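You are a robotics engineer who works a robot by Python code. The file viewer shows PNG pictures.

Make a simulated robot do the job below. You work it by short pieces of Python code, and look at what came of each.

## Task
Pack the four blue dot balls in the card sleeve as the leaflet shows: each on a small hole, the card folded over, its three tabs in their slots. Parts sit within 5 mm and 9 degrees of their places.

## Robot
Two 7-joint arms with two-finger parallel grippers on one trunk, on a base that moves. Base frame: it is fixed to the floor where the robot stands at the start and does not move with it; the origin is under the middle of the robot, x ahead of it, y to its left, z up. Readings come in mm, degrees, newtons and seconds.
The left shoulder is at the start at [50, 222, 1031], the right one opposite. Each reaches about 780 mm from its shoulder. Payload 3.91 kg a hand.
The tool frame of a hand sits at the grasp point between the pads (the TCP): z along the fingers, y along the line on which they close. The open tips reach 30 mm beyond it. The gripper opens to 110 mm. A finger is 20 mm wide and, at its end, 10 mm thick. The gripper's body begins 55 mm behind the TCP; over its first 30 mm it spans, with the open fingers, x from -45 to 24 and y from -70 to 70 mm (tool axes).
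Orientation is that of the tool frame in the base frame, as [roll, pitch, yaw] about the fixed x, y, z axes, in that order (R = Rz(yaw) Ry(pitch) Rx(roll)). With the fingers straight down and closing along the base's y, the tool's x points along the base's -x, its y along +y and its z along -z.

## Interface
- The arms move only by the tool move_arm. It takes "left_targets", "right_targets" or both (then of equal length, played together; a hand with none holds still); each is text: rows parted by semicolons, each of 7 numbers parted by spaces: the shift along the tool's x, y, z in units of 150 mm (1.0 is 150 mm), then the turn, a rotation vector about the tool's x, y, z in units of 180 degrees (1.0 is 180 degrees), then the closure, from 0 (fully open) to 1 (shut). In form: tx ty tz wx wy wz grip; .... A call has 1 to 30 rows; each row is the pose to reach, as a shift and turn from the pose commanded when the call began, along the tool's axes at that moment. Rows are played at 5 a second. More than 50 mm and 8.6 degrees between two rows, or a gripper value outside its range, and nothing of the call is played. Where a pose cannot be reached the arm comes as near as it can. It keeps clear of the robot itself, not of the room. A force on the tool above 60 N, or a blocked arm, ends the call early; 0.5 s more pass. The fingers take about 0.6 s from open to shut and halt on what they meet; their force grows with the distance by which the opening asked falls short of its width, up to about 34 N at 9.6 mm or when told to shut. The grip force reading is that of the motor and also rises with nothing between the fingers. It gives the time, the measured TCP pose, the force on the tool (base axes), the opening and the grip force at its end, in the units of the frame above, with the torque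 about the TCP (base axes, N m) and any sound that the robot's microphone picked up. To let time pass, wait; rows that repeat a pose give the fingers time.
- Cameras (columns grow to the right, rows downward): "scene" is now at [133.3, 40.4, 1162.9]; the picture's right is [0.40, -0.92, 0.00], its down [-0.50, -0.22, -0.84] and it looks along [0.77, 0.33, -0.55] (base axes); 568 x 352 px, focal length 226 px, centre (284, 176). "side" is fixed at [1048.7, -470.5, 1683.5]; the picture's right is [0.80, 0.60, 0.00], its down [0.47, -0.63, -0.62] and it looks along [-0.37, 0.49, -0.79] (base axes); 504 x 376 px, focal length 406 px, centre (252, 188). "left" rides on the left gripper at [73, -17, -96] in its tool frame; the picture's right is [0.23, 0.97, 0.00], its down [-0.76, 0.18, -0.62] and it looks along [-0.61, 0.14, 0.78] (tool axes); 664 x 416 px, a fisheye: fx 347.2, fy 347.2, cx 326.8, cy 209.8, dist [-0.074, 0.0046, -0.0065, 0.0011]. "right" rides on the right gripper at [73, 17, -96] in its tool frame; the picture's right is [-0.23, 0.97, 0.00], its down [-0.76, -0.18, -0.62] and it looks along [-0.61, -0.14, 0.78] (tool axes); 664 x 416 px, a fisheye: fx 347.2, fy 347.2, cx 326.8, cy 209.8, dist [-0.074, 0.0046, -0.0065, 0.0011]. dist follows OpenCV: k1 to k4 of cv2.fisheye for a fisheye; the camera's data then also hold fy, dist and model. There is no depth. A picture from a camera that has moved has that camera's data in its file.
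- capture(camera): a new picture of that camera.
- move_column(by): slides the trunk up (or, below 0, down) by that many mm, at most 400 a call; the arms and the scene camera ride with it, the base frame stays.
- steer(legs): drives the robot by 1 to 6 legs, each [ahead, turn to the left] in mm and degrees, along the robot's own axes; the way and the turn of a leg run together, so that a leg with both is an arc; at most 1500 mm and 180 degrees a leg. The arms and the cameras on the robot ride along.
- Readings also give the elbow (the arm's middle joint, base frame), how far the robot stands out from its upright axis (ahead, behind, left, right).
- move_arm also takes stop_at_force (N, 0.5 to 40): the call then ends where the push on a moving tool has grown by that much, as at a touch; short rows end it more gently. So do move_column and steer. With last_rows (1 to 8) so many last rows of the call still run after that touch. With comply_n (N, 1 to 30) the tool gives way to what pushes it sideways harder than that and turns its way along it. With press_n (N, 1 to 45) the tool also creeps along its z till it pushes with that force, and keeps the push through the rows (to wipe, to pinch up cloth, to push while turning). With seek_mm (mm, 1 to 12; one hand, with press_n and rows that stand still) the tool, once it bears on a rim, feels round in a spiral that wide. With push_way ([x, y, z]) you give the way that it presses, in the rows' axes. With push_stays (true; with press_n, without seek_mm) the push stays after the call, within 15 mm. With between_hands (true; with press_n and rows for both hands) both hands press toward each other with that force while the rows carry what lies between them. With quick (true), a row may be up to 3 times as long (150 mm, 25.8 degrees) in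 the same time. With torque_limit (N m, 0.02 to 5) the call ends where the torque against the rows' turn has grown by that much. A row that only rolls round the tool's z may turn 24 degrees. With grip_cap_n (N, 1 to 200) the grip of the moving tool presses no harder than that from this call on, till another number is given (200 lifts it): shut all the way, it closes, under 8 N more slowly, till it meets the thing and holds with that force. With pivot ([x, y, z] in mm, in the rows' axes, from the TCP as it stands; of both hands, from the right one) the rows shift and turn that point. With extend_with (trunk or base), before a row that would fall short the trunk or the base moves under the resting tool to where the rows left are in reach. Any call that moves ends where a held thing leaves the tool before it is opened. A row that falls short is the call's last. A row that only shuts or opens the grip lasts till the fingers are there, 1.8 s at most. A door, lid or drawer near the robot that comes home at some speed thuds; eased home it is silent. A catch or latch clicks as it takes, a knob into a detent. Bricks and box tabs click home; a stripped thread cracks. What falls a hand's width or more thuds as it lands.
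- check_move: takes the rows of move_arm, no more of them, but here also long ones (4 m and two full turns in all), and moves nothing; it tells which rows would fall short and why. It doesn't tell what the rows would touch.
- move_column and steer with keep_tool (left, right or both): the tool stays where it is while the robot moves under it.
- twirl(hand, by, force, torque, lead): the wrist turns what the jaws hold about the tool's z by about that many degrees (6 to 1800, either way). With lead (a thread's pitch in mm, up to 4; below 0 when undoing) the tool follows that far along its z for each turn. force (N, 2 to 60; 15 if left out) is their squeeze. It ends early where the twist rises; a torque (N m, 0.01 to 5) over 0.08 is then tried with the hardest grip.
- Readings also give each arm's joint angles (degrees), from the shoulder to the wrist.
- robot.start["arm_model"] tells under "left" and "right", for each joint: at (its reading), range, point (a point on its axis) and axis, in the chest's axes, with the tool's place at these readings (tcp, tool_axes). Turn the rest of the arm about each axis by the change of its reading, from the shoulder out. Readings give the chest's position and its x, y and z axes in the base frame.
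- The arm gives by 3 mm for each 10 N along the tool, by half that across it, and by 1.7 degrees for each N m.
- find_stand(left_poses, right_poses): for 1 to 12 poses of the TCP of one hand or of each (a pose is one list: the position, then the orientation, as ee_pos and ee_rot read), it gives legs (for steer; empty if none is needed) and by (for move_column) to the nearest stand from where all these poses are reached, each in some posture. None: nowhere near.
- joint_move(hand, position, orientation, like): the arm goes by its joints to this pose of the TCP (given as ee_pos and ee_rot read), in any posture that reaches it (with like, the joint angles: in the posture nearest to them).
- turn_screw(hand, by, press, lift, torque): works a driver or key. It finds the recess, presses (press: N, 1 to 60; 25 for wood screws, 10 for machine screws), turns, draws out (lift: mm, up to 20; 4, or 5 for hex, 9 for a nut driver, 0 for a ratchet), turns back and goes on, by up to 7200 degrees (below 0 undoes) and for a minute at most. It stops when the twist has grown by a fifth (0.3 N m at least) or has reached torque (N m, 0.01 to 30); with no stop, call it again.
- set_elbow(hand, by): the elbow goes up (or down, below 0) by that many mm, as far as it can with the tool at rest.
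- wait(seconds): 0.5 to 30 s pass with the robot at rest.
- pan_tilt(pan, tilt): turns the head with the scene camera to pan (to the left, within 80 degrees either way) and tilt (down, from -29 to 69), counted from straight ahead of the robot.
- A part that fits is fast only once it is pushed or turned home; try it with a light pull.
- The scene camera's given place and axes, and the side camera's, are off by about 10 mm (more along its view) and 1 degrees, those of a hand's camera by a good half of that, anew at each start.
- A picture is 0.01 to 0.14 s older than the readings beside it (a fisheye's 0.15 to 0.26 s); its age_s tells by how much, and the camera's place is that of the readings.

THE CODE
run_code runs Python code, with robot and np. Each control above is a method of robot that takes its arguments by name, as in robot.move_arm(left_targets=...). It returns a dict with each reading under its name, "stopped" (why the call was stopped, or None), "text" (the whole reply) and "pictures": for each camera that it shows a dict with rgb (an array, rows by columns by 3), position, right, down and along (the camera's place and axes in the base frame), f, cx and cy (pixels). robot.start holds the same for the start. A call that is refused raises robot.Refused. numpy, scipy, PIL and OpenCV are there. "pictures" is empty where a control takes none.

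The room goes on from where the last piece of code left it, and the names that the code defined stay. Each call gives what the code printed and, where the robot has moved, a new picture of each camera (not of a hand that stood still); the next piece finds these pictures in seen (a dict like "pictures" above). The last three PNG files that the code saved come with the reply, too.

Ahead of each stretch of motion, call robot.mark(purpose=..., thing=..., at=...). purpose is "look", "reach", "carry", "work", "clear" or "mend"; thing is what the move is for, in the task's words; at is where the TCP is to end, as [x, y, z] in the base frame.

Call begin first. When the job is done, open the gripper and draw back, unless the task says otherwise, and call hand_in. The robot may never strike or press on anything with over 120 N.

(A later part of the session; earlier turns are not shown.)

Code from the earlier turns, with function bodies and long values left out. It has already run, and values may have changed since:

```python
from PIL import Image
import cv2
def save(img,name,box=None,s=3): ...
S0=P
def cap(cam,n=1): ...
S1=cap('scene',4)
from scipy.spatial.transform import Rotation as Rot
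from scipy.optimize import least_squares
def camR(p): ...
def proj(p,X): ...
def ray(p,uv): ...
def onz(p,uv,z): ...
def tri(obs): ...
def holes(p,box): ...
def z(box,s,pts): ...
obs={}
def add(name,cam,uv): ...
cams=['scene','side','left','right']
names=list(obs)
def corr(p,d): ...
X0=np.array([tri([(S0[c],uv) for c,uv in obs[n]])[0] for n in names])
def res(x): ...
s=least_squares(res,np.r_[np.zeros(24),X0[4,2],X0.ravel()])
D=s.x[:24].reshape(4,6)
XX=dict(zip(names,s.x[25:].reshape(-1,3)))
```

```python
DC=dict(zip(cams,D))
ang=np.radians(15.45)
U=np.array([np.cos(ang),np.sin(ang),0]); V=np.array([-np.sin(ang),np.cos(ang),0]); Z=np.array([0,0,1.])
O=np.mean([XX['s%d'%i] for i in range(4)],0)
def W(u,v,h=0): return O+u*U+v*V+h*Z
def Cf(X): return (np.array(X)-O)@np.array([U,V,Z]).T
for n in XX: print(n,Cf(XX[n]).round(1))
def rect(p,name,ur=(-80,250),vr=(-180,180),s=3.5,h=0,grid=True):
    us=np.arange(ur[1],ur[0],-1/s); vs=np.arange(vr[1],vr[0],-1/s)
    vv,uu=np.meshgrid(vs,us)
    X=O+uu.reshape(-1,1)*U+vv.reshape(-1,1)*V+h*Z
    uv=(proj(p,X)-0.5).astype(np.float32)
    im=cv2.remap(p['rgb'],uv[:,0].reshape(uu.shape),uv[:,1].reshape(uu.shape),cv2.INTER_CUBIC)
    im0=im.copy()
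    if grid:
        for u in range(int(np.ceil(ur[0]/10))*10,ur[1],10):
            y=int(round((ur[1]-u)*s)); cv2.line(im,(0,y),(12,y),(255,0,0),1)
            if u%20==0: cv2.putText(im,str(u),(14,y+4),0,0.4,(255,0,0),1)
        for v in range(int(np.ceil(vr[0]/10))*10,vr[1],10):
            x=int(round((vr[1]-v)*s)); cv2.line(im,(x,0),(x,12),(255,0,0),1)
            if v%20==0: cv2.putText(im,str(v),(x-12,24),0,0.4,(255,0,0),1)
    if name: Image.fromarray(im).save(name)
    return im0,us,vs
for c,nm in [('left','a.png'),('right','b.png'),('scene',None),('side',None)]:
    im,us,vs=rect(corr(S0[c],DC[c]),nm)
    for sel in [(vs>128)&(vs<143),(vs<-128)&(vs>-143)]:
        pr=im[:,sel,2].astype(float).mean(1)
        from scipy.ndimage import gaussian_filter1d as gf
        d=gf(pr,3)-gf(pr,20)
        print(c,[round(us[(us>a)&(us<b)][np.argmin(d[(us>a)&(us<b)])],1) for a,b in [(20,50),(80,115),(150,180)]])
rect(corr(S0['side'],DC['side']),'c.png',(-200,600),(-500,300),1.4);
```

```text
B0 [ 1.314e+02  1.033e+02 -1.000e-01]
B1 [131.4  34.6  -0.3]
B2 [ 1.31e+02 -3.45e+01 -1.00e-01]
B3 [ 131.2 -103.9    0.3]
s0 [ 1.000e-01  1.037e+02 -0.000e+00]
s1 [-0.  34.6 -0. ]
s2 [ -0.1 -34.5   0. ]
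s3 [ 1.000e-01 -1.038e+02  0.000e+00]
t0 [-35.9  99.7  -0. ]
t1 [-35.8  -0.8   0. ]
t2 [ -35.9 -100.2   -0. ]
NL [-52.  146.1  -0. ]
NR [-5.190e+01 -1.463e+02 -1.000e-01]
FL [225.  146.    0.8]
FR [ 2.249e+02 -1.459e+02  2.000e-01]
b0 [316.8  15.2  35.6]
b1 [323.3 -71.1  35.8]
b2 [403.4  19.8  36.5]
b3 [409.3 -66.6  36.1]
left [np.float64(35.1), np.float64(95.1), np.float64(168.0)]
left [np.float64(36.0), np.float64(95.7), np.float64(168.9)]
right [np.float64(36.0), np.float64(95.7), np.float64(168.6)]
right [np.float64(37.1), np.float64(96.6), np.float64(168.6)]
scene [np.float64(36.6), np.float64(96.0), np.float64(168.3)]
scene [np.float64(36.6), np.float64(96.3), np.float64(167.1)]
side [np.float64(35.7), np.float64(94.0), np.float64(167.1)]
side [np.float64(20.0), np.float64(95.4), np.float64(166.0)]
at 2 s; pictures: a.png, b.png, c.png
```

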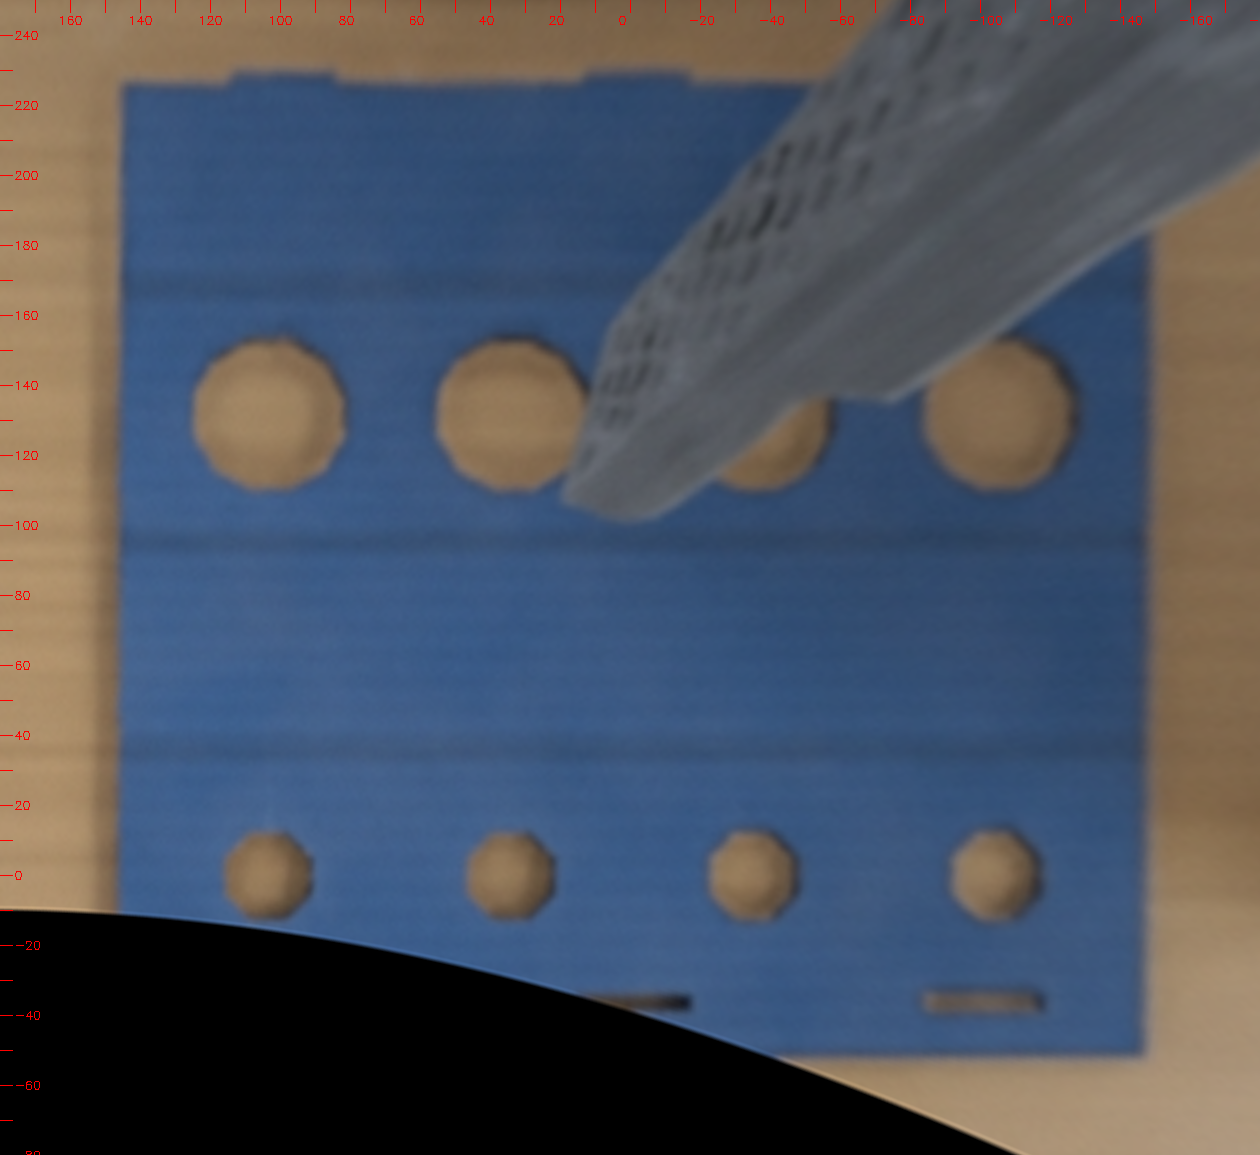

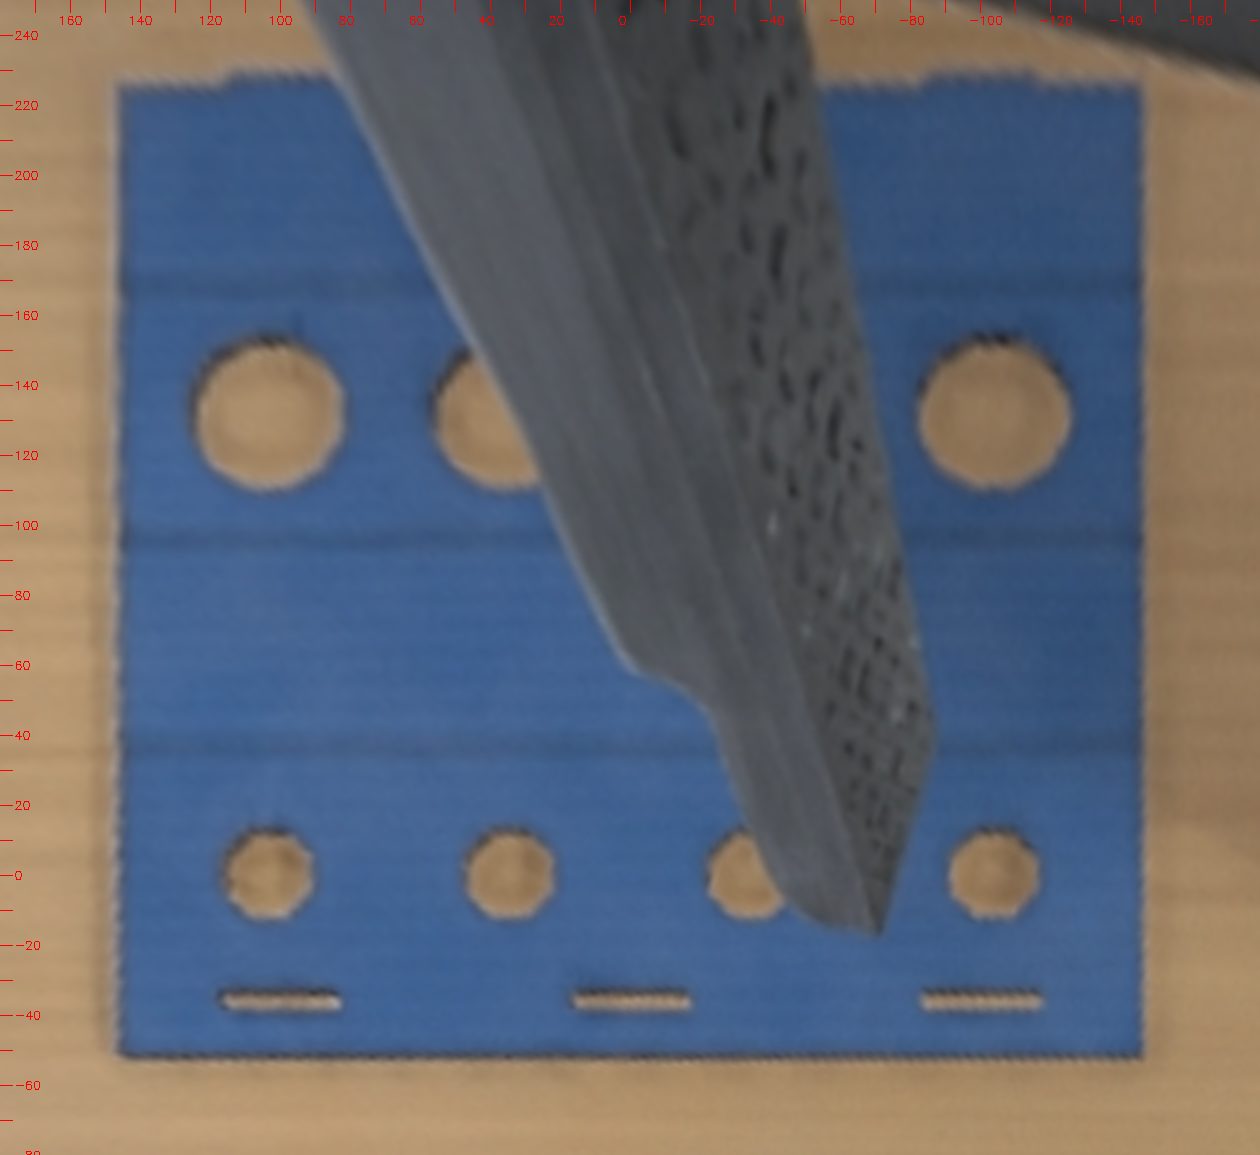

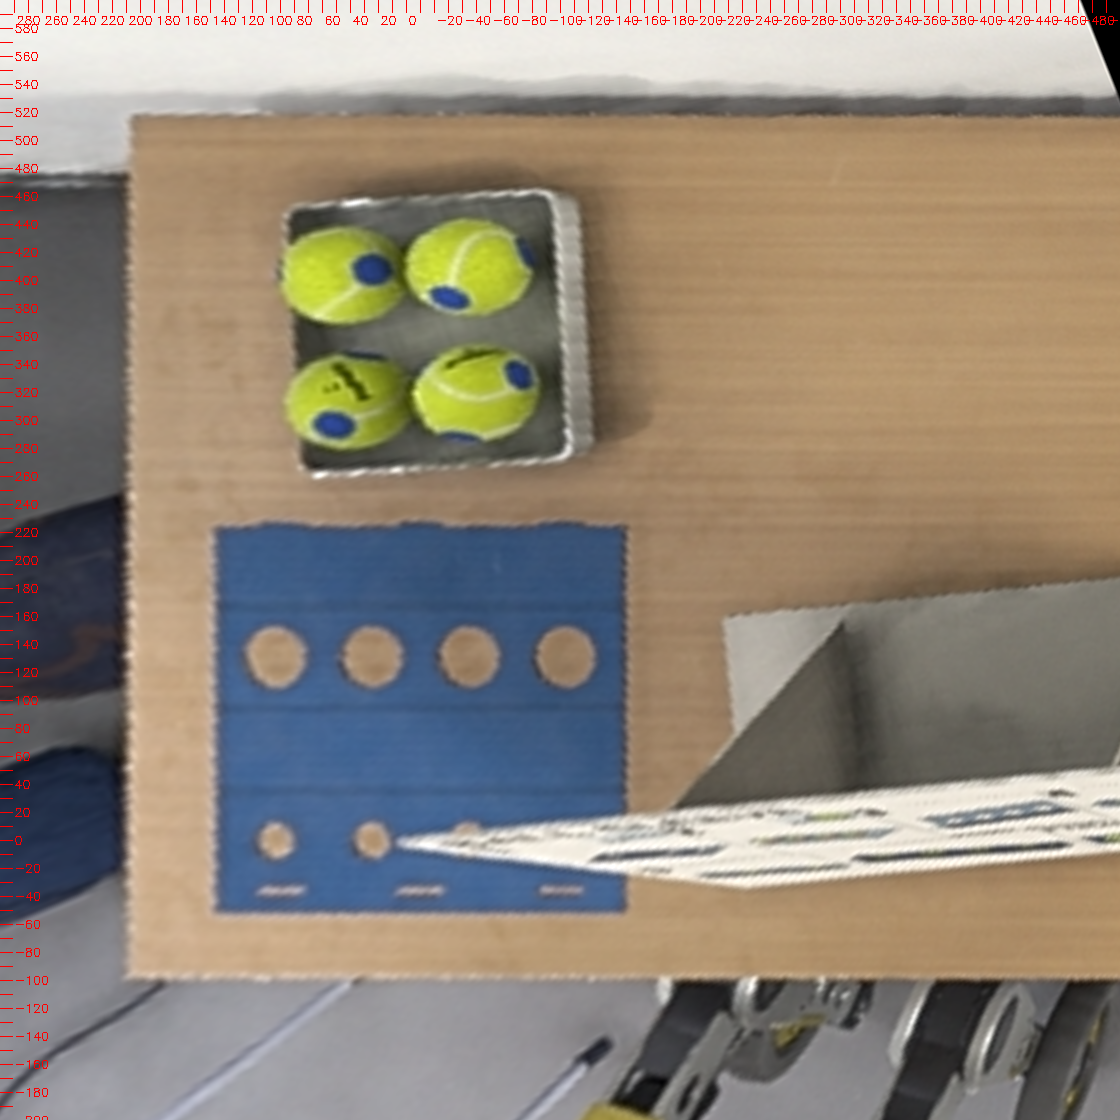

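```python
np.set_printoptions(suppress=True,linewidth=160)
C0={c:corr(S0[c],DC[c]) for c in cams}; C1=corr(S1,DC['scene'])
for nm,a,b in [('leaf TL',(142,85),(225.5,141)),('leaf BR',(332,160),(102,350)),('leaf TR',(299,62),(157,292))]:
    X,e=tri([(C1,np.array(a)),(C0['side'],np.array(b))]); print(nm,Cf(X).round(),e)
print('leaf BL',Cf(onz(C1,(214,234),802)).round())
print('robot',Cf([-2.6,0.4,0]).round())
for uv in [(160,174),(196,124),(157,101)]: print('chair foot',Cf(onz(C0['side'],uv,0)).round())
for uv in [(84,250),(143,193)]: print('wheel',onz(C0['side'],uv,100).round())
for zz in [700,800,900]: print('pelvis',zz,onz(C0['side'],[(66,140),(100,108)],zz).round().tolist())
print('table leg',Cf(onz(C0['scene'],(207,272),770)).round())
save(S0['side']['rgb'],'a.png',(0,0,260,300),4)
print(robot.check_move(left_targets="0 0 0.5 0 0 0 0"))
```

```text
leaf TL [ 119. -220.  263.] [array([0.3, 0.2]), array([ 0.1, -0.2])]
leaf BR [  11. -650.   -0.] [array([ 0.4, -0. ]), array([ 0.6, -0.1])]
leaf TR [ 144. -595.  266.] [array([-7.3,  0.3]), array([-11.9,   4.5])]
leaf BL [[ -23. -235.   -3.]]
robot [-485.  -50. -805.]
chair foot [[-596.  380. -805.]]
chair foot [[-594.  814. -805.]]
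chair foot [[-923.  915. -805.]]
wheel [[ -99. -189.  100.]]
wheel [[-127.  195.  100.]]
pelvis 700 [[-65.0, -56.0, 700.0], [-104.0, 125.0, 700.0]]
pelvis 800 [[47.0, -98.0, 800.0], [12.0, 65.0, 800.0]]
pelvis 900 [[160.0, -140.0, 900.0], [129.0, 4.0, 900.0]]
table leg [[-99. 133. -35.]]
{'stopped': None, 'text': 'every row is in reach', 'every row is in reach': '', 'pictures': {}}
at 2 s; pictures: scene, side, a.png
```

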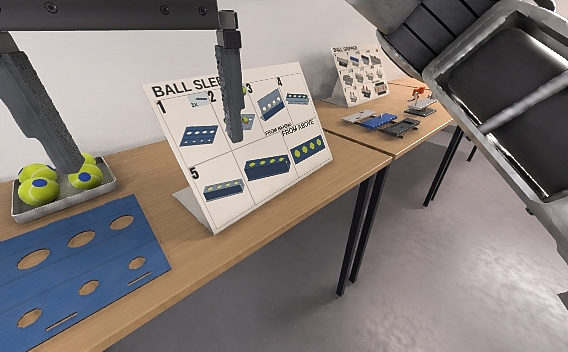

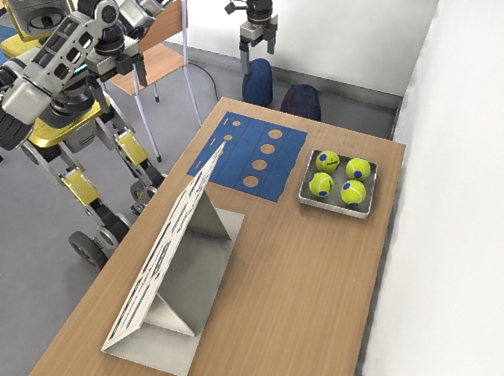

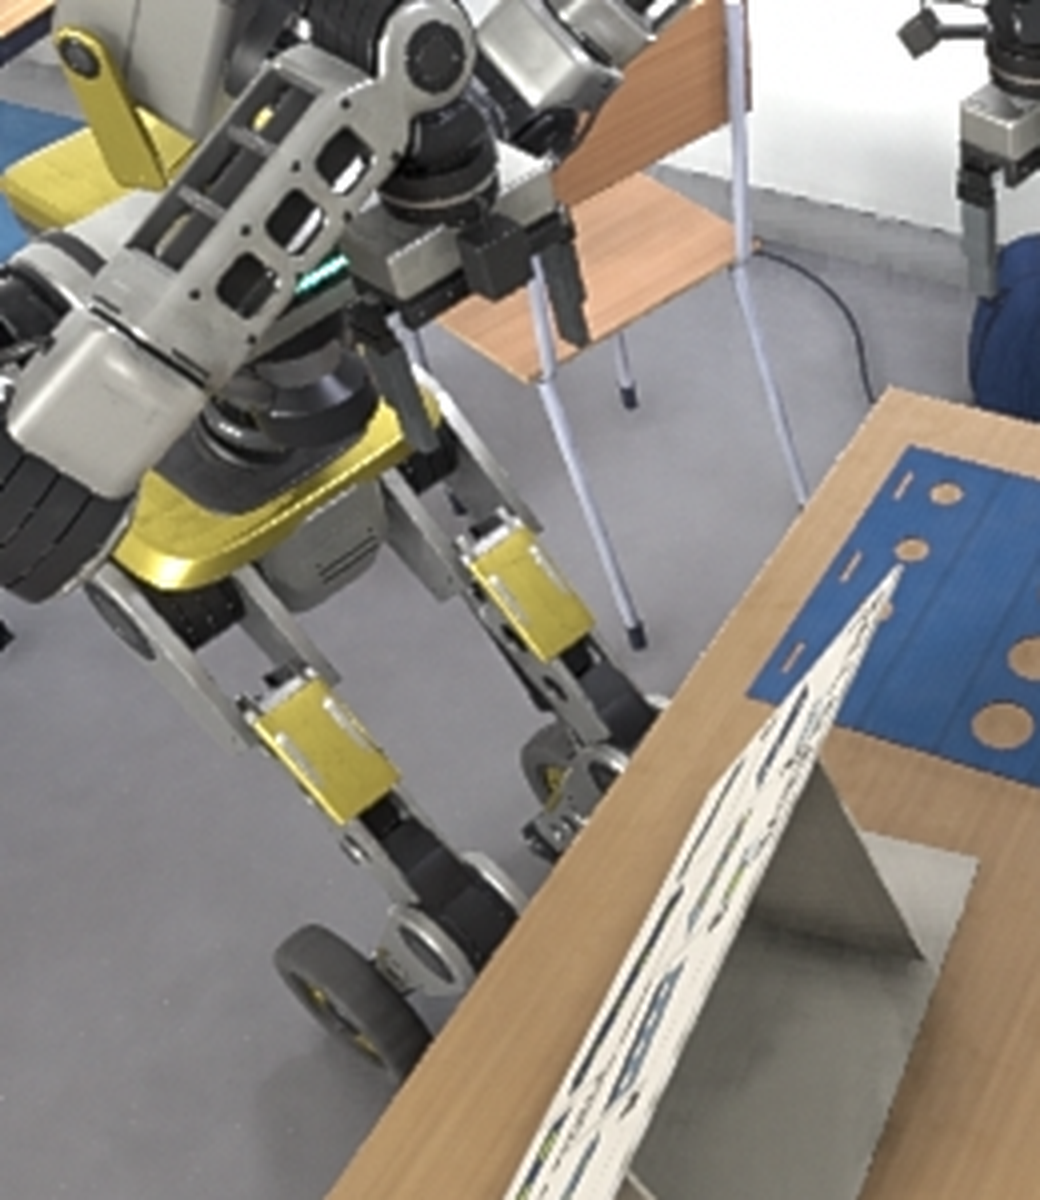

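```python
AM=robot.start['arm_model']
def fk(hand,q,full=False):
    m=AM[hand]; R=np.eye(3); t=np.zeros(3); pts=[]
    for i in range(7):
        p=np.array(m['point'][i]); a=np.array(m['axis'][i]); a=a/np.linalg.norm(a)
        pts.append(R@p+t)
        th=np.radians(q[i]-m['at'][i]); K=np.array([[0,-a[2],a[1]],[a[2],0,-a[0]],[-a[1],a[0],0]])
        Ri=np.eye(3)+np.sin(th)*K+(1-np.cos(th))*K@K
        t=t+R@(p-Ri@p); R=R@Ri
    P_=R@np.array(m['tcp'])+t; RR=R@np.array(m['tool_axes']).T
    return (P_,RR,pts) if full else (P_,RR)
def stand(u,v,hd,zc=1031):
    c=W(u,v); c[2]=zc
    return c,Rot.from_euler('z',np.degrees(ang)+hd,degrees=True).as_matrix()
def ik(hand,st,p,R,q0,w=0.02,wl=0.15):
    c,Rc=st; pl=Rc.T@(p-c); Rl=Rc.T@R; rg=np.array(AM[hand]['range']); q0=np.clip(q0,rg[:,0]+.1,rg[:,1]-.1)
    def f(q):
        a,b=fk(hand,q); m=np.minimum(q-rg[:,0],rg[:,1]-q)
        return np.r_[a-pl,3*np.degrees(Rot.from_matrix(b@Rl.T).as_rotvec()),w*(q-q0),wl*np.maximum(0,20-m)]
    s=least_squares(f,q0,bounds=(rg[:,0],rg[:,1]),max_nfev=60)
    el=Rc@fk(hand,s.x,True)[2][3]+c
    return s.x,np.linalg.norm(s.fun[:6]),el
def Rzx(zv,xv):
    zv=np.array(zv,float);zv/=np.linalg.norm(zv); xv=np.array(xv,float); xv=xv-zv*(xv@zv); xv/=np.linalg.norm(xv)
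    return np.array([xv,np.cross(zv,xv),zv]).T
def sd(a): return np.sin(np.radians(a))
def cd(a): return np.cos(np.radians(a))
def Rtilt(tilt,az=0,camup=True):
    d=cd(az)*U+sd(az)*V
    return Rzx(sd(tilt)*d-cd(tilt)*Z,(1 if camup else -1)*(cd(tilt)*d+sd(tilt)*Z))
def e3(a): return cd(a)*U+sd(a)*Z
def foldpose(t1,t2,t3,s=24,lean=15,vtip=132):
    psi=t1+t2+t3
    tip=W(36,vtip,-1.5)+60*e3(t1)+72*e3(t1+t2)+s*e3(psi)
    zv=-V*cd(lean)+e3(psi)*sd(lean)
    return tip-30*zv,Rzx(zv,-e3(psi))
# table leg
for a,b in [((197,272),(500,15)),((218,275),(500,3))]:
    d1=ray(C0['scene'],a)[0][:2]; d2=ray(C0['right'],b)[0][:2]
    t=np.linalg.solve(np.array([d1,-d2]).T,(C0['right']['position']-C0['scene']['position'])[:2])
    print('leg',Cf(np.r_[C0['scene']['position'][:2]+t[0]*d1,0]).round(), [Cf(onz(C0['scene'],a,zz))[0,:2].round() for zz in (760,720,680)])
for S in [(-320,-70,0),(-330,-80,-8)]:
    st=stand(*S); print(S)
    q=np.array([70,30,-60,70,-20,45,20.])
    for nm,p,R in [('b0',XX['b0'],Rtilt(30,0)),('s3',W(0,-104,35),Rtilt(10,-70)),('b1',XX['b1'],Rtilt(30,-35)),('b2',XX['b2'],Rtilt(40,-30)),('b3',XX['b3'],Rtilt(45,-30)),('s0',W(0,104,35),Rtilt(15,-70))]:
        q,e,el=ik('left',st,p-8*R[:,2],R,q); print(nm,q.round(),round(e,1),Cf(el).round())
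    for t in [(40,0,0),(50,25,15),(65,45,30),(80,65,50),(88,80,75),(90,90,90)]:
        p,R=foldpose(*t)
        q,e,el=ik('left',st,p,R,q); print(t,q.round(),round(e,1),Cf(el).round())
    q=np.array(robot.start['right_joint angles'])
    for t in [0,20,45]:
        R=Rtilt(t,0,False); p=W(36,0,0)+95*e3(t)-30*R[:,2]
        q,e,el=ik('right',st,p,R,q); print('R',t,q.round(),round(e,1),Cf(el).round())
```

```text
leg [  21.  256. -805.] [array([-95., 156.]), array([-71., 177.]), array([-47., 198.])]
leg [ -96.  114. -805.] [array([-96., 114.]), array([-72., 131.]), array([-48., 147.])]
(-320, -70, 0)
b0 [  98.   16. -108.   68. -103.   60.   59.] 0.0 [ 19. 218. 261.]
s3 [ 103.   15. -101.  117.  -87.   69.   31.] 0.0 [ 16. 210. 287.]
b1 [ 92.   8. -99.  55. -89.  55.  13.] 0.0 [ 27. 176. 235.]
b2 [ 87.  11. -93.  37. -85.  46.  -6.] 0.0 [ 25. 190. 210.]
b3 [ 86.  -2. -94.  26. -87.  40.  -3.] 0.0 [ 26. 121. 203.]
s0 [ 98.  66. -99. 137. -89.  72.   0.] 0.1 [-133.  416.  243.]
(40, 0, 0) [  94.   63. -128.   85. -147.  -70.  -81.] 0.0 [-119.  409.  223.]
(50, 25, 15) [  99.   67. -130.   92. -152.  -80. -127.] 0.1 [-140.  421.  233.]
(65, 45, 30) [ 109.   73. -138.  101. -164.  -83. -172.] 5.2 [-171.  433.  245.]
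(80, 65, 50) [ 126.   78. -147.  107. -164.  -83. -172.] 175.7 [-200.  441.  256.]
(88, 80, 75) [   6.   44.   -2.   95. -164. -115. -172.] 300.3 [-226.  360.   16.]
(90, 90, 90) [ 114.    5.  141.  119. -112. -106.  -13.] 0.1 [  7. 189. 331.]
R 0 [  90.   -1.  -91.   72.  -90.   89. -107.] 0.0 [  27. -269.  225.]
R 20 [  95.    3.  -93.   93. -105.   87.  -90.] 0.0 [  27. -287.  252.]
R 45 [ 101.    0.  -99.  111. -125.   95.  -68.] 0.0 [  23. -273.  279.]
(-330, -80, -8)
b0 [  94.   31. -100.   77. -111.   66.   61.] 0.0 [ 31. 233. 242.]
s3 [ 98.  27. -97. 123. -92.  75.  35.] 0.0 [ 36. 211. 261.]
b1 [ 91.  23. -95.  66. -96.  57.  18.] 0.0 [ 43. 193. 228.]
b2 [ 86.  28. -90.  51. -92.  46.   2.] 0.0 [ 37. 215. 208.]
b3 [ 86.  17. -92.  46. -98.  40.  11.] 0.0 [ 47. 160. 203.]
s0 [ 92.  81. -92. 141. -89.  75.  -2.] 0.1 [-144.  412.  228.]
(40, 0, 0) [  95.   76. -128.   88. -151.  -71.  -80.] 0.1 [-122.  403.  221.]
(50, 25, 15) [ 100.   81. -129.   94. -157.  -80. -124.] 0.1 [-148.  413.  224.]
(65, 45, 30) [ 116.   84. -147.  100. -164.  -88. -172.] 19.4 [-162.  418.  231.]
(80, 65, 50) [  41.   95.  -63.  107. -164.  -89. -172.] 179.2 [-207.  428.  239.]
(88, 80, 75) [ 169.  147. -147.  107. -164. -115. -172.] 291.4 [-254.  307.  -16.]
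(90, 90, 90) [ 170.  147. -123.  122. -164. -115. -172.] 331.6 [-256.  312.  -12.]
R 0 [  90.  -16.  -91.   55.  -90.   89. -117.] 0.1 [ -19. -247.  224.]
R 20 [  93.   -9.  -91.   80. -106.   86.  -98.] 0.0 [ -15. -281.  243.]
R 45 [  94.   -8.  -93.  101. -131.   95.  -79.] 0.0 [ -14. -285.  243.]
at 2 s; pictures: none, as the robot has not moved
```

```python
def leafdist(Pc):
    a=np.array([-23,-235,-3.]);b=np.array([119,-220,263.]);d=np.array([34,-415,0.])
    g=np.array([a+(b-a)*s+d*t for s in np.linspace(0,1,25) for t in np.linspace(0,1,30)])
    return min(np.linalg.norm(g-p,axis=1).min() for p in np.atleast_2d(Pc))
for S in [(-358,-85,-15.5),(-355,-78,-9),(-390,-70,0)]:
    st=stand(*S); print(S)
    q=np.array([70,30,-60,70,-20,45,20.])
    for nm,p,R in [('b1',XX['b1'],Rtilt(25,-40)),('s3',W(0,-104,35),Rtilt(10,-70)),('b2',XX['b2'],Rtilt(38,-30)),('b3',XX['b3'],Rtilt(42,-25)),('s0',W(0,104,35),Rtilt(10,-70))]:
        q,e,el=ik('left',st,p-8*R[:,2],R,q); print(nm,q.round(),round(e,1),Cf(el).round())
    q=np.array([60,60,-70,80,-10,70,100.])
    for t in [(40,0,0),(50,25,15),(65,45,30),(80,65,50),(88,80,75),(90,90,90)]:
        p,R=foldpose(*t)
        q,e,el=ik('left',st,p,R,q); print(t,q.round(),round(e,1),Cf(el).round())
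    for vv in (-69,0):
      q=np.array(robot.start['right_joint angles'])
      for t in [0,20,45]:
        R=Rtilt(t,0,False); p=W(36,vv,0)+95*e3(t)-30*R[:,2]
        q,e,el=ik('right',st,p,R,q); wr=p-190*R[:,2]
        print('R',vv,t,q.round(),round(e,1),Cf(el).round(),round(leafdist(Cf(np.linspace(el,wr,10)))))
d=ray(C0['side'],(107,236))[0]; p=C0['side']['position']
for y in (-150,-180): print('knee',(p+d*(y-p[1])/d[1]).round())
```

```text
(-358, -85, -15.5)
b1 [  95.   30. -103.   60.  -84.   58.    6.] 0.0 [ 42. 171. 245.]
s3 [ 106.   37. -106.  126.  -89.   69.   33.] 0.0 [ 26. 209. 288.]
b2 [ 90.  36. -98.  49. -84.  46.  -2.] 0.0 [ 36. 199. 222.]
b3 [  90.   24. -102.   45.  -93.   41.   17.] 0.0 [ 47. 141. 222.]
s0 [ 97.  88. -96. 140. -89.  80.  -3.] 0.1 [-142.  394.  228.]
(40, 0, 0) [ 49.  85. -77.  85.  21.  72. 106.] 0.0 [-137.  391.  201.]
(50, 25, 15) [ 49.  90. -77.  91.  21.  83.  58.] 0.0 [-155.  398.  218.]
(65, 45, 30) [ 51.  97. -81. 100.  11.  89.   9.] 0.0 [-183.  406.  240.]
(80, 65, 50) [ 57. 105. -88. 109.  -2.  83. -46.] 0.0 [-218.  411.  258.]
(88, 80, 75) [ 65. 111. -99. 115. -10.  71. -92.] 0.0 [-250.  412.  259.]
(90, 90, 90) [  72.  113. -107.  117.  -11.   64. -120.] 0.0 [-267.  413.  251.]
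R -69 0 [  90.  -19.  -91.   45.  -90.   89. -131.] 0.2 [ -74. -273.  224.] 81
R -69 20 [  93.   -8.  -91.   76. -106.   82. -110.] 0.0 [ -72. -331.  241.] 105
R -69 45 [  95.   -3.  -94.  102. -131.   86.  -86.] 0.0 [ -75. -356.  249.] 150
R 0 0 [  89.  -23.  -90.   47.  -91.   83. -125.] 26.5 [ -77. -254.  221.] 107
R 0 20 [  93.  -22.  -91.   62. -105.   82. -111.] 0.1 [ -76. -260.  240.] 134
R 0 45 [  91.  -16.  -91.   89. -134.   89.  -89.] 0.1 [ -72. -288.  231.] 149
(-355, -78, -9)
b1 [  95.   16. -105.   48.  -77.   58.   -0.] 0.0 [ 26. 151. 246.]
s3 [ 109.   26. -109.  119.  -85.   65.   30.] 0.0 [  7. 205. 309.]
b2 [ 89.  20. -98.  34. -77.  47. -10.] 0.1 [ 25. 172. 218.]
b3 [  88.    7. -102.   26.  -82.   41.    3.] 0.0 [ 26. 103. 214.]
s0 [ 102.   75. -102.  135.  -88.   77.   -1.] 0.1 [-133.  398.  242.]
(40, 0, 0) [ 50.  75. -72.  82.  13.  68. 113.] 0.0 [-150.  400.  170.]
(50, 25, 15) [ 46.  80. -67.  89.  13.  79.  65.] 0.0 [-169.  411.  182.]
(65, 45, 30) [ 44.  87. -66.  98.   7.  85.  16.] 0.0 [-195.  421.  207.]
(80, 65, 50) [ 44.  95. -71. 108.  -4.  80. -41.] 0.0 [-225.  428.  237.]
(88, 80, 75) [ 48. 101. -79. 114.  -9.  68. -91.] 0.0 [-248.  430.  254.]
(90, 90, 90) [  51.  102.  -86.  116.   -7.   60. -121.] 0.0 [-258.  430.  256.]
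R -69 0 [  90.   -6.  -91.   60.  -90.   89. -123.] 0.0 [ -42. -300.  225.] 61
R -69 20 [  94.    2.  -92.   86. -105.   83. -104.] 0.0 [ -45. -341.  246.] 95
R -69 45 [  97.    5.  -96.  109. -130.   88.  -81.] 0.0 [ -48. -355.  259.] 140
R 0 0 [  90.  -21.  -91.   42.  -90.   89. -126.] 0.2 [ -54. -222.  224.] 110
R 0 20 [  93.  -11.  -91.   73. -106.   84. -104.] 0.1 [ -44. -273.  241.] 114
R 0 45 [  93.   -8.  -93.   97. -132.   92.  -83.] 0.0 [ -43. -288.  239.] 132
(-390, -70, 0)
b1 [ 89. -12. -98.   8. -74.  58. -22.] 25.5 [-53.  71. 217.]
s3 [ 106.   14. -107.  103.  -80.   65.   16.] 0.0 [-57. 204. 303.]
b2 [ 85.  -3. -87.   8. -80.  42. -24.] 43.2 [-45. 117. 202.]
b3 [ 84. -11. -96.   8. -82.  33.  -8.] 52.8 [-53.  77. 196.]
s0 [ 107.   54. -109.  120.  -83.   71.   -7.] 0.0 [-156.  382.  274.]
(40, 0, 0) [ 60.  52. -72.  64.   2.  71. 123.] 0.0 [-166.  376.  133.]
(50, 25, 15) [ 53.  56. -60.  73.  -2.  80.  79.] 0.0 [-189.  388.  125.]
(65, 45, 30) [ 45.  61. -50.  84. -10.  86.  35.] 0.0 [-219.  405.  124.]
(80, 65, 50) [ 33.  68. -41.  95. -23.  85. -17.] 0.0 [-258.  422.  130.]
(88, 80, 75) [ 20.  73. -32. 103. -30.  74. -65.] 0.0 [-290.  433.  140.]
(90, 90, 90) [ 11.  74. -25. 106. -32.  66. -93.] 0.0 [-306.  436.  140.]
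R -69 0 [  90.    5.  -91.   63.  -90.   89. -123.] 0.0 [ -42. -300.  224.] 61
R -69 20 [  93.   13.  -92.   88. -106.   84. -104.] 0.0 [ -46. -341.  243.] 94
R -69 45 [  95.   16.  -96.  111. -132.   89.  -83.] 0.0 [ -50. -356.  252.] 139
R 0 0 [  90.   -9.  -91.   46.  -90.   89. -125.] 0.1 [ -49. -226.  224.] 106
R 0 20 [  94.    0.  -93.   75. -104.   83. -103.] 0.0 [ -43. -273.  248.] 115
R 0 45 [  98.    2.  -98.   99. -128.   88.  -80.] 0.0 [ -44. -285.  265.] 142
knee [ 129. -150.  388.]
knee [ 214. -180.  509.]
at 2 s; pictures: none, as the robot has not moved
```

```python
robot.mark(purpose="reach",thing="blue dot balls in the tray",at=[588,349,1032])
r=robot.pan_tilt(pan=22,tilt=48)
r=robot.steer(legs=[[130,0]])
print(r['text'])
```

```text
t: 4.6
left_ee_pos: [591.1, 349.2, 1032.3]
left_ee_rot: [179.9, -0.1, -180.0]
left_contact_force: [0.6, 0.0, -0.3]
left_wrist_torque: [0.01, 0.01, 0.02]
left_opening: 110.1
left_grip_force: 0.0
left_joint angles: [-33.9, 133.6, 39.6, 81.9, 125.0, -92.0, 19.5]
left_elbow: [315.1, 428.1, 1202.2]
right_ee_pos: [471.9, -31.0, 1091.6]
right_ee_rot: [179.9, 0.0, -180.0]
right_contact_force: [1.1, -0.1, -0.2]
right_wrist_torque: [-0.01, 0.01, 0.01]
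right_opening: 110.1
right_grip_force: 0.0
right_joint angles: [112.8, 16.0, -67.4, 94.0, -63.5, 115.2, -91.5]
right_elbow: [445.5, -286.1, 1149.9]
trunk travel left (down, up): [-273.0, 210.0]
robot x, y, heading: [132.3, 4.5, -0.2]
stands out: [504.0, 293.0, 500.0, 351.0]
chest position: [131.5, -0.0, 1030.4]
chest axes: [[1.0, 0.0, -0.0002], [0.0, 1.0, 0.0], [0.0002, 0.0, 1.0]]
head pan, tilt: [21.9, 47.9]
at 5 s; pictures: scene, right, left, side
```

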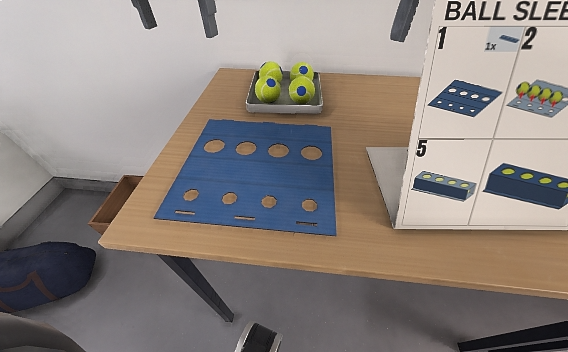

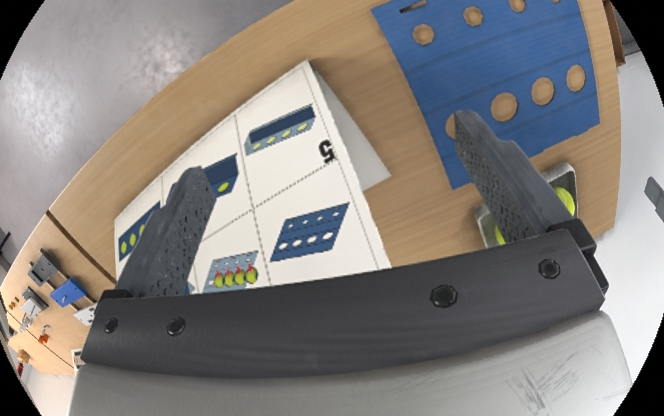

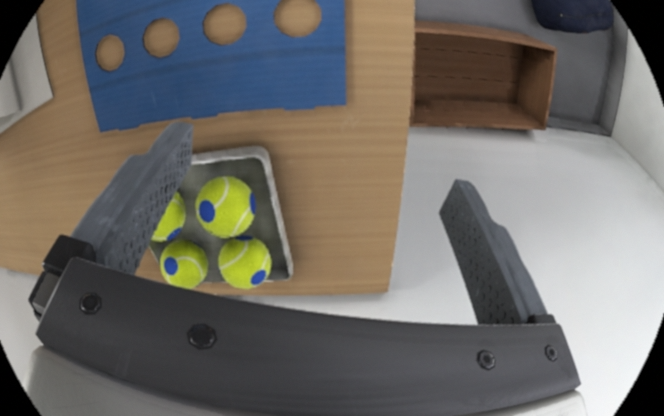

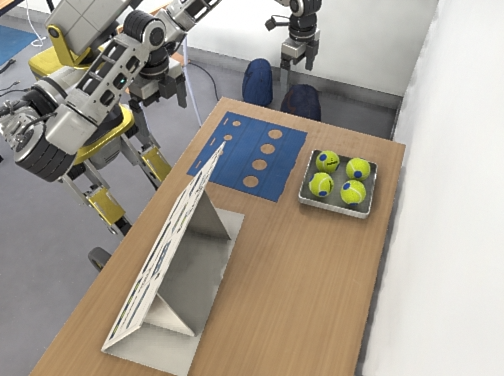

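```python
last=r
S2=dict(seen)
views=[(c,S0[c]) for c in cams]+[('scene',S1)]+[(c,S2[c]) for c in ['scene','left','right']]
from scipy.ndimage import map_coordinates as mc
pitch=69.2
def hole_edges(p,cen,rad):
    # subpixel centre of a hole, from its rectified picture
    g=np.arange(-rad-9,rad+9.01,0.5); vv,uu=np.meshgrid(g,g)
    X=cen+uu.reshape(-1,1)*U+vv.reshape(-1,1)*V
    if ((X-p['position'])@p['along']).min()<20: return None
    uv=proj(p,X)-0.5; H,Wd=p['rgb'].shape[:2]
    if uv.min()<1 or uv[:,0].max()>Wd-2 or uv[:,1].max()>H-2: return None
    im=np.stack([mc(p['rgb'][...,k].astype(float),[uv[:,1],uv[:,0]],order=1) for k in range(3)],1)
    s=(im[:,0]-im[:,2])/(im.sum(1)+1); rr=np.hypot(uu,vv).ravel()
    if s[(rr>rad+6)&(rr<rad+9)].max()>-0.1 or s[rr<rad-7].min()<0.07: return None
    m=s>-0.04
    return proj(p,X[m].mean(0))[0]
def feats(): return [(0,(1.5-i)*pitch,13) for i in range(4)]+[(132,(1.5-i)*pitch,22) for i in range(4)]
def ball_pts(p,cen,rad=33):
    d=cen-p['position']; L=np.linalg.norm(d); d=d/L
    if d@p['along']<0.3: return np.zeros((0,2))
    a=np.cross(d,Z); a/=np.linalg.norm(a); b=np.cross(d,a); out=[]; H,Wd=p['rgb'].shape[:2]
    for ph in np.arange(0,360,8):
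        al=np.arcsin(np.clip(np.arange(rad-7,rad+7.01,0.25)/L,0,1))
        X=p['position']+100*(np.cos(al)[:,None]*d+np.sin(al)[:,None]*(cd(ph)*a+sd(ph)*b))
        uv=proj(p,X)-0.5
        if uv.min()<1 or uv[:,0].max()>Wd-2 or uv[:,1].max()>H-2: continue
        im=np.stack([mc(p['rgb'][...,k].astype(float),[uv[:,1],uv[:,0]],order=1) for k in range(3)],1)
        s=im[:,1]-im[:,2]-1.2*np.maximum(0,im[:,0]-im[:,1])
        if s[:10].min()<45 or s[-10:].max()>22: continue
        k=np.argmin(np.gradient(gf(s,3)))
        if 6<k<len(s)-6: out.append(uv[k]+0.5)
    return np.array(out).reshape(-1,2)
BALL={i:XX['b%d'%i].copy() for i in range(4)}; RB=33.
HO=[];BO=[]
def addview(c,p,balls=range(4),hs=range(8)):
    q=corr(p,DC[c]); n=0
    for i,(u,v,rad) in enumerate(feats()):
        if i not in hs: continue
        uv=hole_edges(q,W(u,v),rad)
        if uv is not None: HO.append((c,p,i,uv)); n+=1
    nb=[]
    for i in balls:
        pts=ball_pts(q,BALL[i],RB); nb.append(len(pts))
        if len(pts)>8: BO.append((c,p,i,pts))
    print(c,n,nb)
for c,p in views: addview(c,p)
EXTRA=[]
def bundle():
    global O,ang,U,V,pitch,RB,DC,big
    def un(x): return dict(zip(cams,x[:24].reshape(4,6))),x[24:27],x[27],x[28],x[29],x[30],x[31:].reshape(4,3)
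    def f(x):
        D,o,a,pt,bg,rb,B=un(x); a=np.radians(a)
        u=np.array([np.cos(a),np.sin(a),0]); v=np.array([-np.sin(a),np.cos(a),0]); r=[]; cc={}
        def C(c,p):
            if id(p) not in cc: cc[id(p)]=corr(p,D[c])
            return cc[id(p)]
        for c,p,i,uv in HO: r+=list((proj(C(c,p),o+(i//4)*bg*u+(1.5-i%4)*pt*v)[0]-uv)/0.35)
        for c,p,i,pts in BO:
            q=C(c,p); d=ray(q,pts); w=B[i]-q['position']; L=np.linalg.norm(w)
            r+=list((np.arccos(d@w/L/np.linalg.norm(d,axis=1))-np.arcsin(rb/L))*q['f']/1.5)
        for g in EXTRA: r+=list(g(o,B,rb))
        sg=np.array([[5,5,10,.6,.6,.6],[5,5,10,.6,.6,.6],[3,3,5,.35,.35,.35],[3,3,5,.35,.35,.35]])
        return np.array(r+list((x[:24].reshape(4,6)/sg).ravel()))
    x0=np.r_[np.ravel([DC[c] for c in cams]),O,np.degrees(ang),pitch,132,RB,np.ravel([BALL[i] for i in range(4)])]
    s=least_squares(f,x0,loss='soft_l1',max_nfev=25)
    DC,O,a,pitch,big,RB,B=un(s.x); ang=np.radians(a)
    U=np.array([np.cos(ang),np.sin(ang),0]); V=np.array([-np.sin(ang),np.cos(ang),0])
    for i in range(4): BALL[i]=B[i]
    print('O',O.round(1),'ang',round(a,2),'pitch',round(pitch,2),'big',round(big,1),'RB',round(RB,2),'rms',np.sqrt(np.mean(s.fun[:2*len(HO)]**2)).round(2))
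    print(np.array([DC[c] for c in cams]).round(2)); print(Cf(B).round(1))
bundle()
rect(corr(S0['side'],DC['side']),'a.png',(240,480),(-150,100),4,h=30);
rect(corr(S2['left'],DC['left']),'b.png',(240,480),(-150,100),4,h=30);
rect(corr(S2['scene'],DC['scene']),'c.png',(240,480),(-150,100),4,h=30);
def stnow(): return np.array(last['chest position']),np.array(last['chest axes']).T
R=Rtilt(20,-41); p=BALL[0]-110*R[:,2]
q1,e,el=ik('left',stnow(),p,R,np.array([80,45,-80,80,-80,60,20.])); print(q1.round(),e)
q0=np.array(last['left_joint angles'])
for t in np.linspace(0,1,9):
    a,b,pts=fk('left',q0+(q1-q0)*t,True); c,Rc=stnow()
    print(Cf(Rc@a+c).round(),Cf(Rc@pts[5]+c).round(),Cf(Rc@pts[3]+c).round())
```

```text
scene 8 [27, 33, 29, 30]
side 5 [33, 29, 37, 26]
left 4 [21, 16, 0, 0]
right 5 [0, 0, 0, 0]
scene 6 [21, 21, 25, 13]
scene 8 [24, 27, 29, 34]
left 2 [31, 14, 30, 35]
right 4 [15, 6, 0, 0]
O [456.2 182.6 804.5] ang 15.94 pitch 69.39 big 132.8 RB 32.38 rms 0.53
[[ -0.67   1.67  19.77   0.04   0.28  -0.13]
 [  2.89  -2.59 -15.95  -0.49  -0.3    0.54]
 [  3.13   1.91   0.85  -0.42  -0.95   0.32]
 [  2.46   3.93  -1.49   0.65  -0.09   0.11]]
[[320.1  15.   36.8]
 [326.3 -72.   35.9]
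 [407.7  20.   35.6]
 [412.3 -66.3  36.5]]
[ 97.  46. -84.  69. -89.  82.  -2.] 0.007917484719778335
[174. 123. 227.] [175. 123. 417.] [-69. 276. 395.]
[256. 282. 275.] [152. 249. 430.] [-121.  332.  380.]
[281. 416. 315.] [125. 350. 400.] [-157.  372.  338.]
[293. 468. 321.] [115. 405. 339.] [-168.  394.  282.]
[321. 418. 298.] [133. 408. 273.] [-152.  394.  228.]
[344. 285. 258.] [172. 361. 230.] [-113.  375.  191.]
[332. 130. 205.] [215. 279. 225.] [-64. 340. 182.]
[299.  36. 148.] [242. 180. 259.] [-17. 295. 205.]
[292.  40. 140.] [243.  82. 319.] [ 12. 245. 257.]
at 5 s; pictures: a.png, b.png, c.png
```

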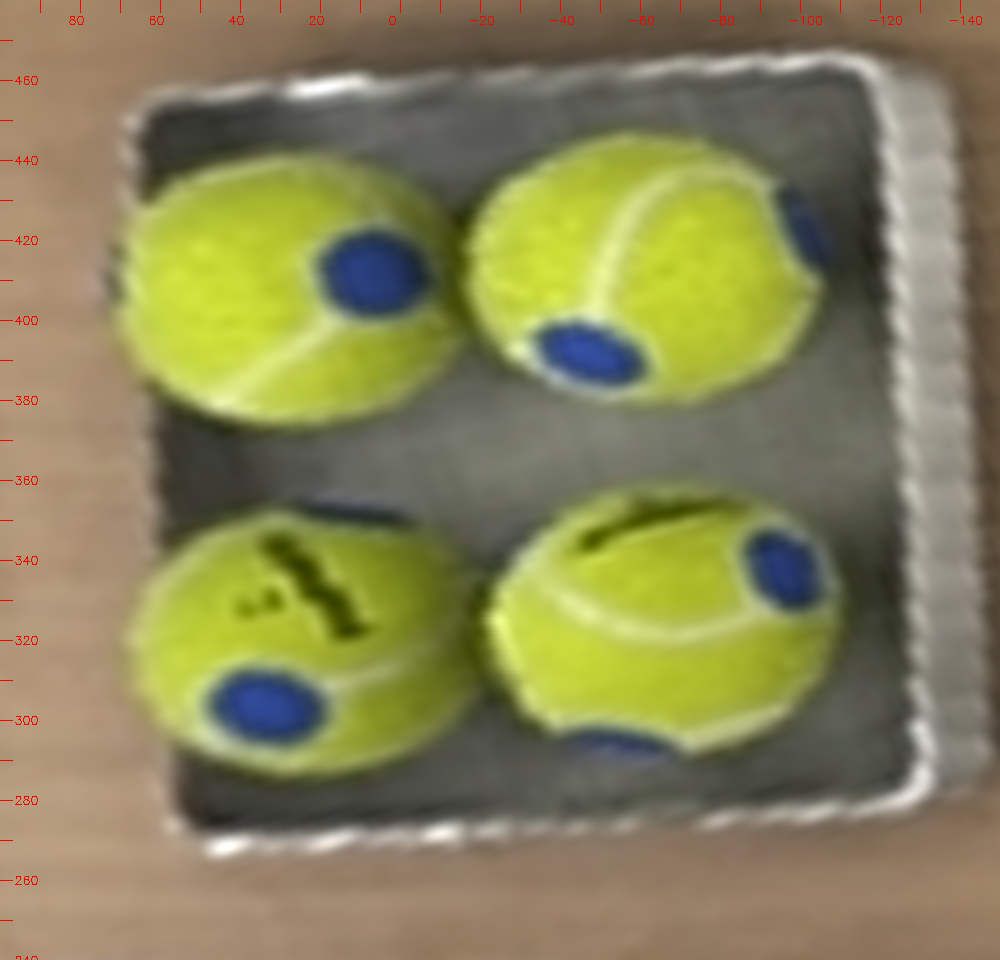

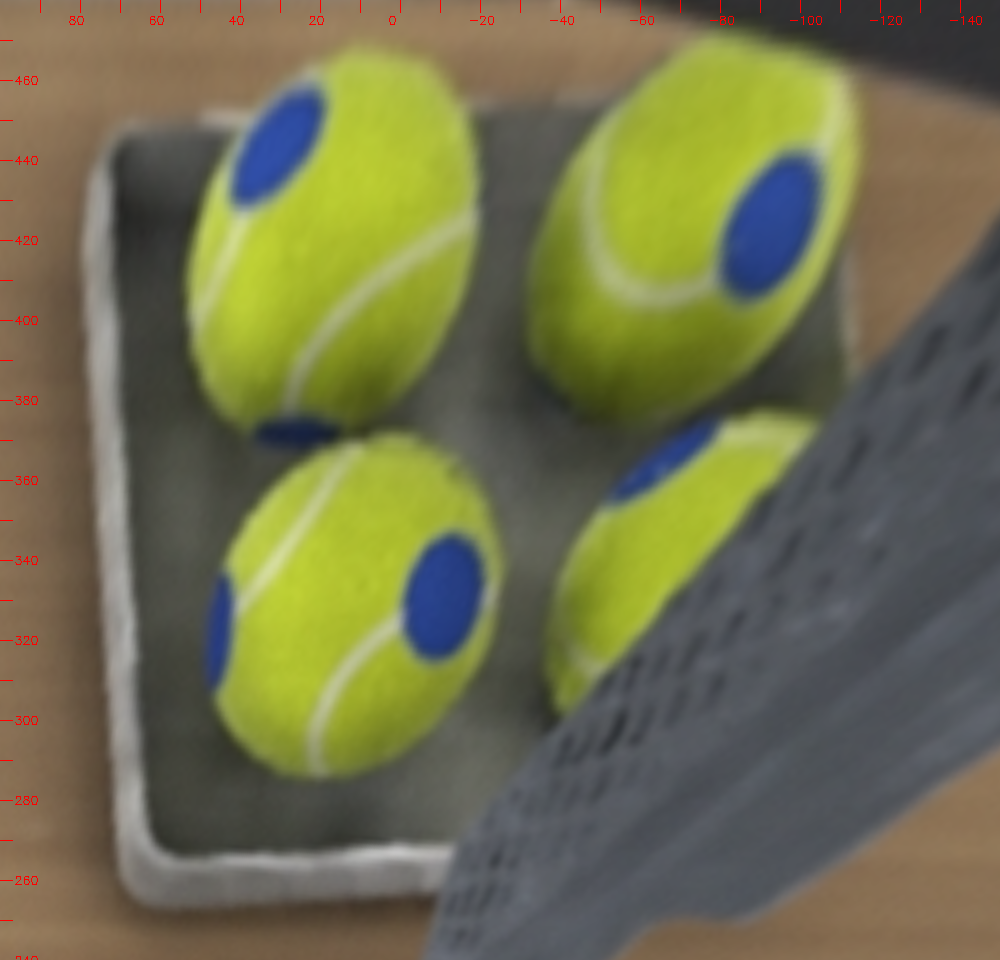

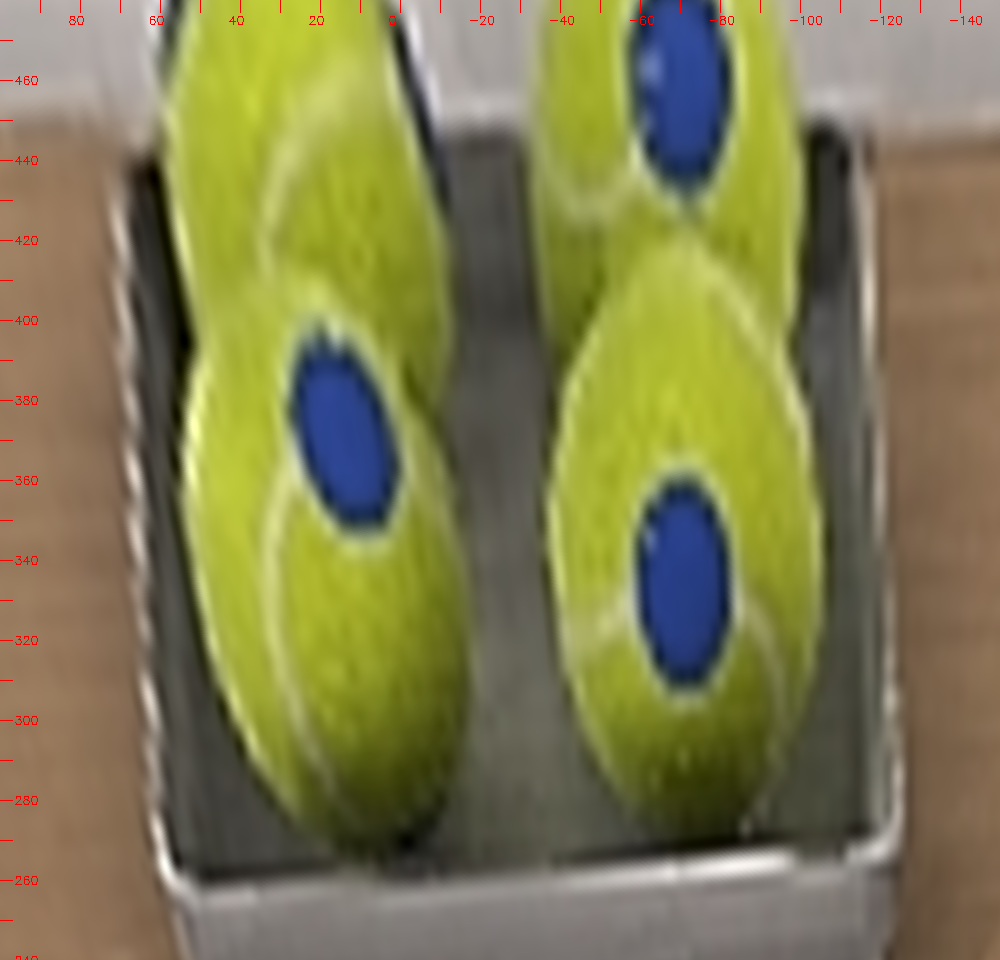

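```python
def rpy(R): return [float(x) for x in Rot.from_matrix(R).as_euler('xyz',degrees=True)]
def L(p): return [round(float(x),1) for x in p]
R=Rtilt(15,-41); p=BALL[0]-110*R[:,2]
robot.mark(purpose="reach",thing="first blue dot ball",at=L(BALL[0]-14*R[:,2]))
try:
    last=robot.joint_move(hand='left',position=L(p),orientation=rpy(R),like=[100,42,-88,68,-85,84,-2])
    print(last['text'])
except robot.Refused as e: print(e)
```

```text
t: 10.8
left_ee_pos: [733.3, 297.0, 947.6]
left_ee_rot: [-179.7, -14.9, -25.1]
left_contact_force: [0.2, 0.1, -1.0]
left_wrist_torque: [0.01, 0.01, 0.01]
left_opening: 110.1
left_grip_force: 0.1
left_joint angles: [100.2, 40.2, -88.1, 60.7, -86.5, 86.2, -4.1]
left_elbow: [419.5, 396.0, 1072.9]
right_ee_pos: [472.4, -31.0, 1091.6]
right_ee_rot: [-180.0, 0.0, -180.0]
right_contact_force: [0.2, -0.1, 0.0]
right_wrist_torque: [0.02, 0.0, 0.0]
right_opening: 110.1
right_grip_force: 0.0
right_joint angles: [113.0, 16.1, -67.7, 94.0, -63.4, 114.9, -91.6]
right_elbow: [446.9, -285.7, 1152.6]
trunk travel left (down, up): [-273.0, 210.0]
robot x, y, heading: [133.6, 0.6, -0.2]
stands out: [670.0, 293.0, 458.0, 352.0]
chest position: [132.0, -0.0, 1030.7]
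chest axes: [[1.0, 0.0, 0.0], [0.0, 1.0, 0.0], [0.0, 0.0, 1.0]]
head pan, tilt: [21.9, 47.9]
at 11 s; pictures: scene, left, side
```

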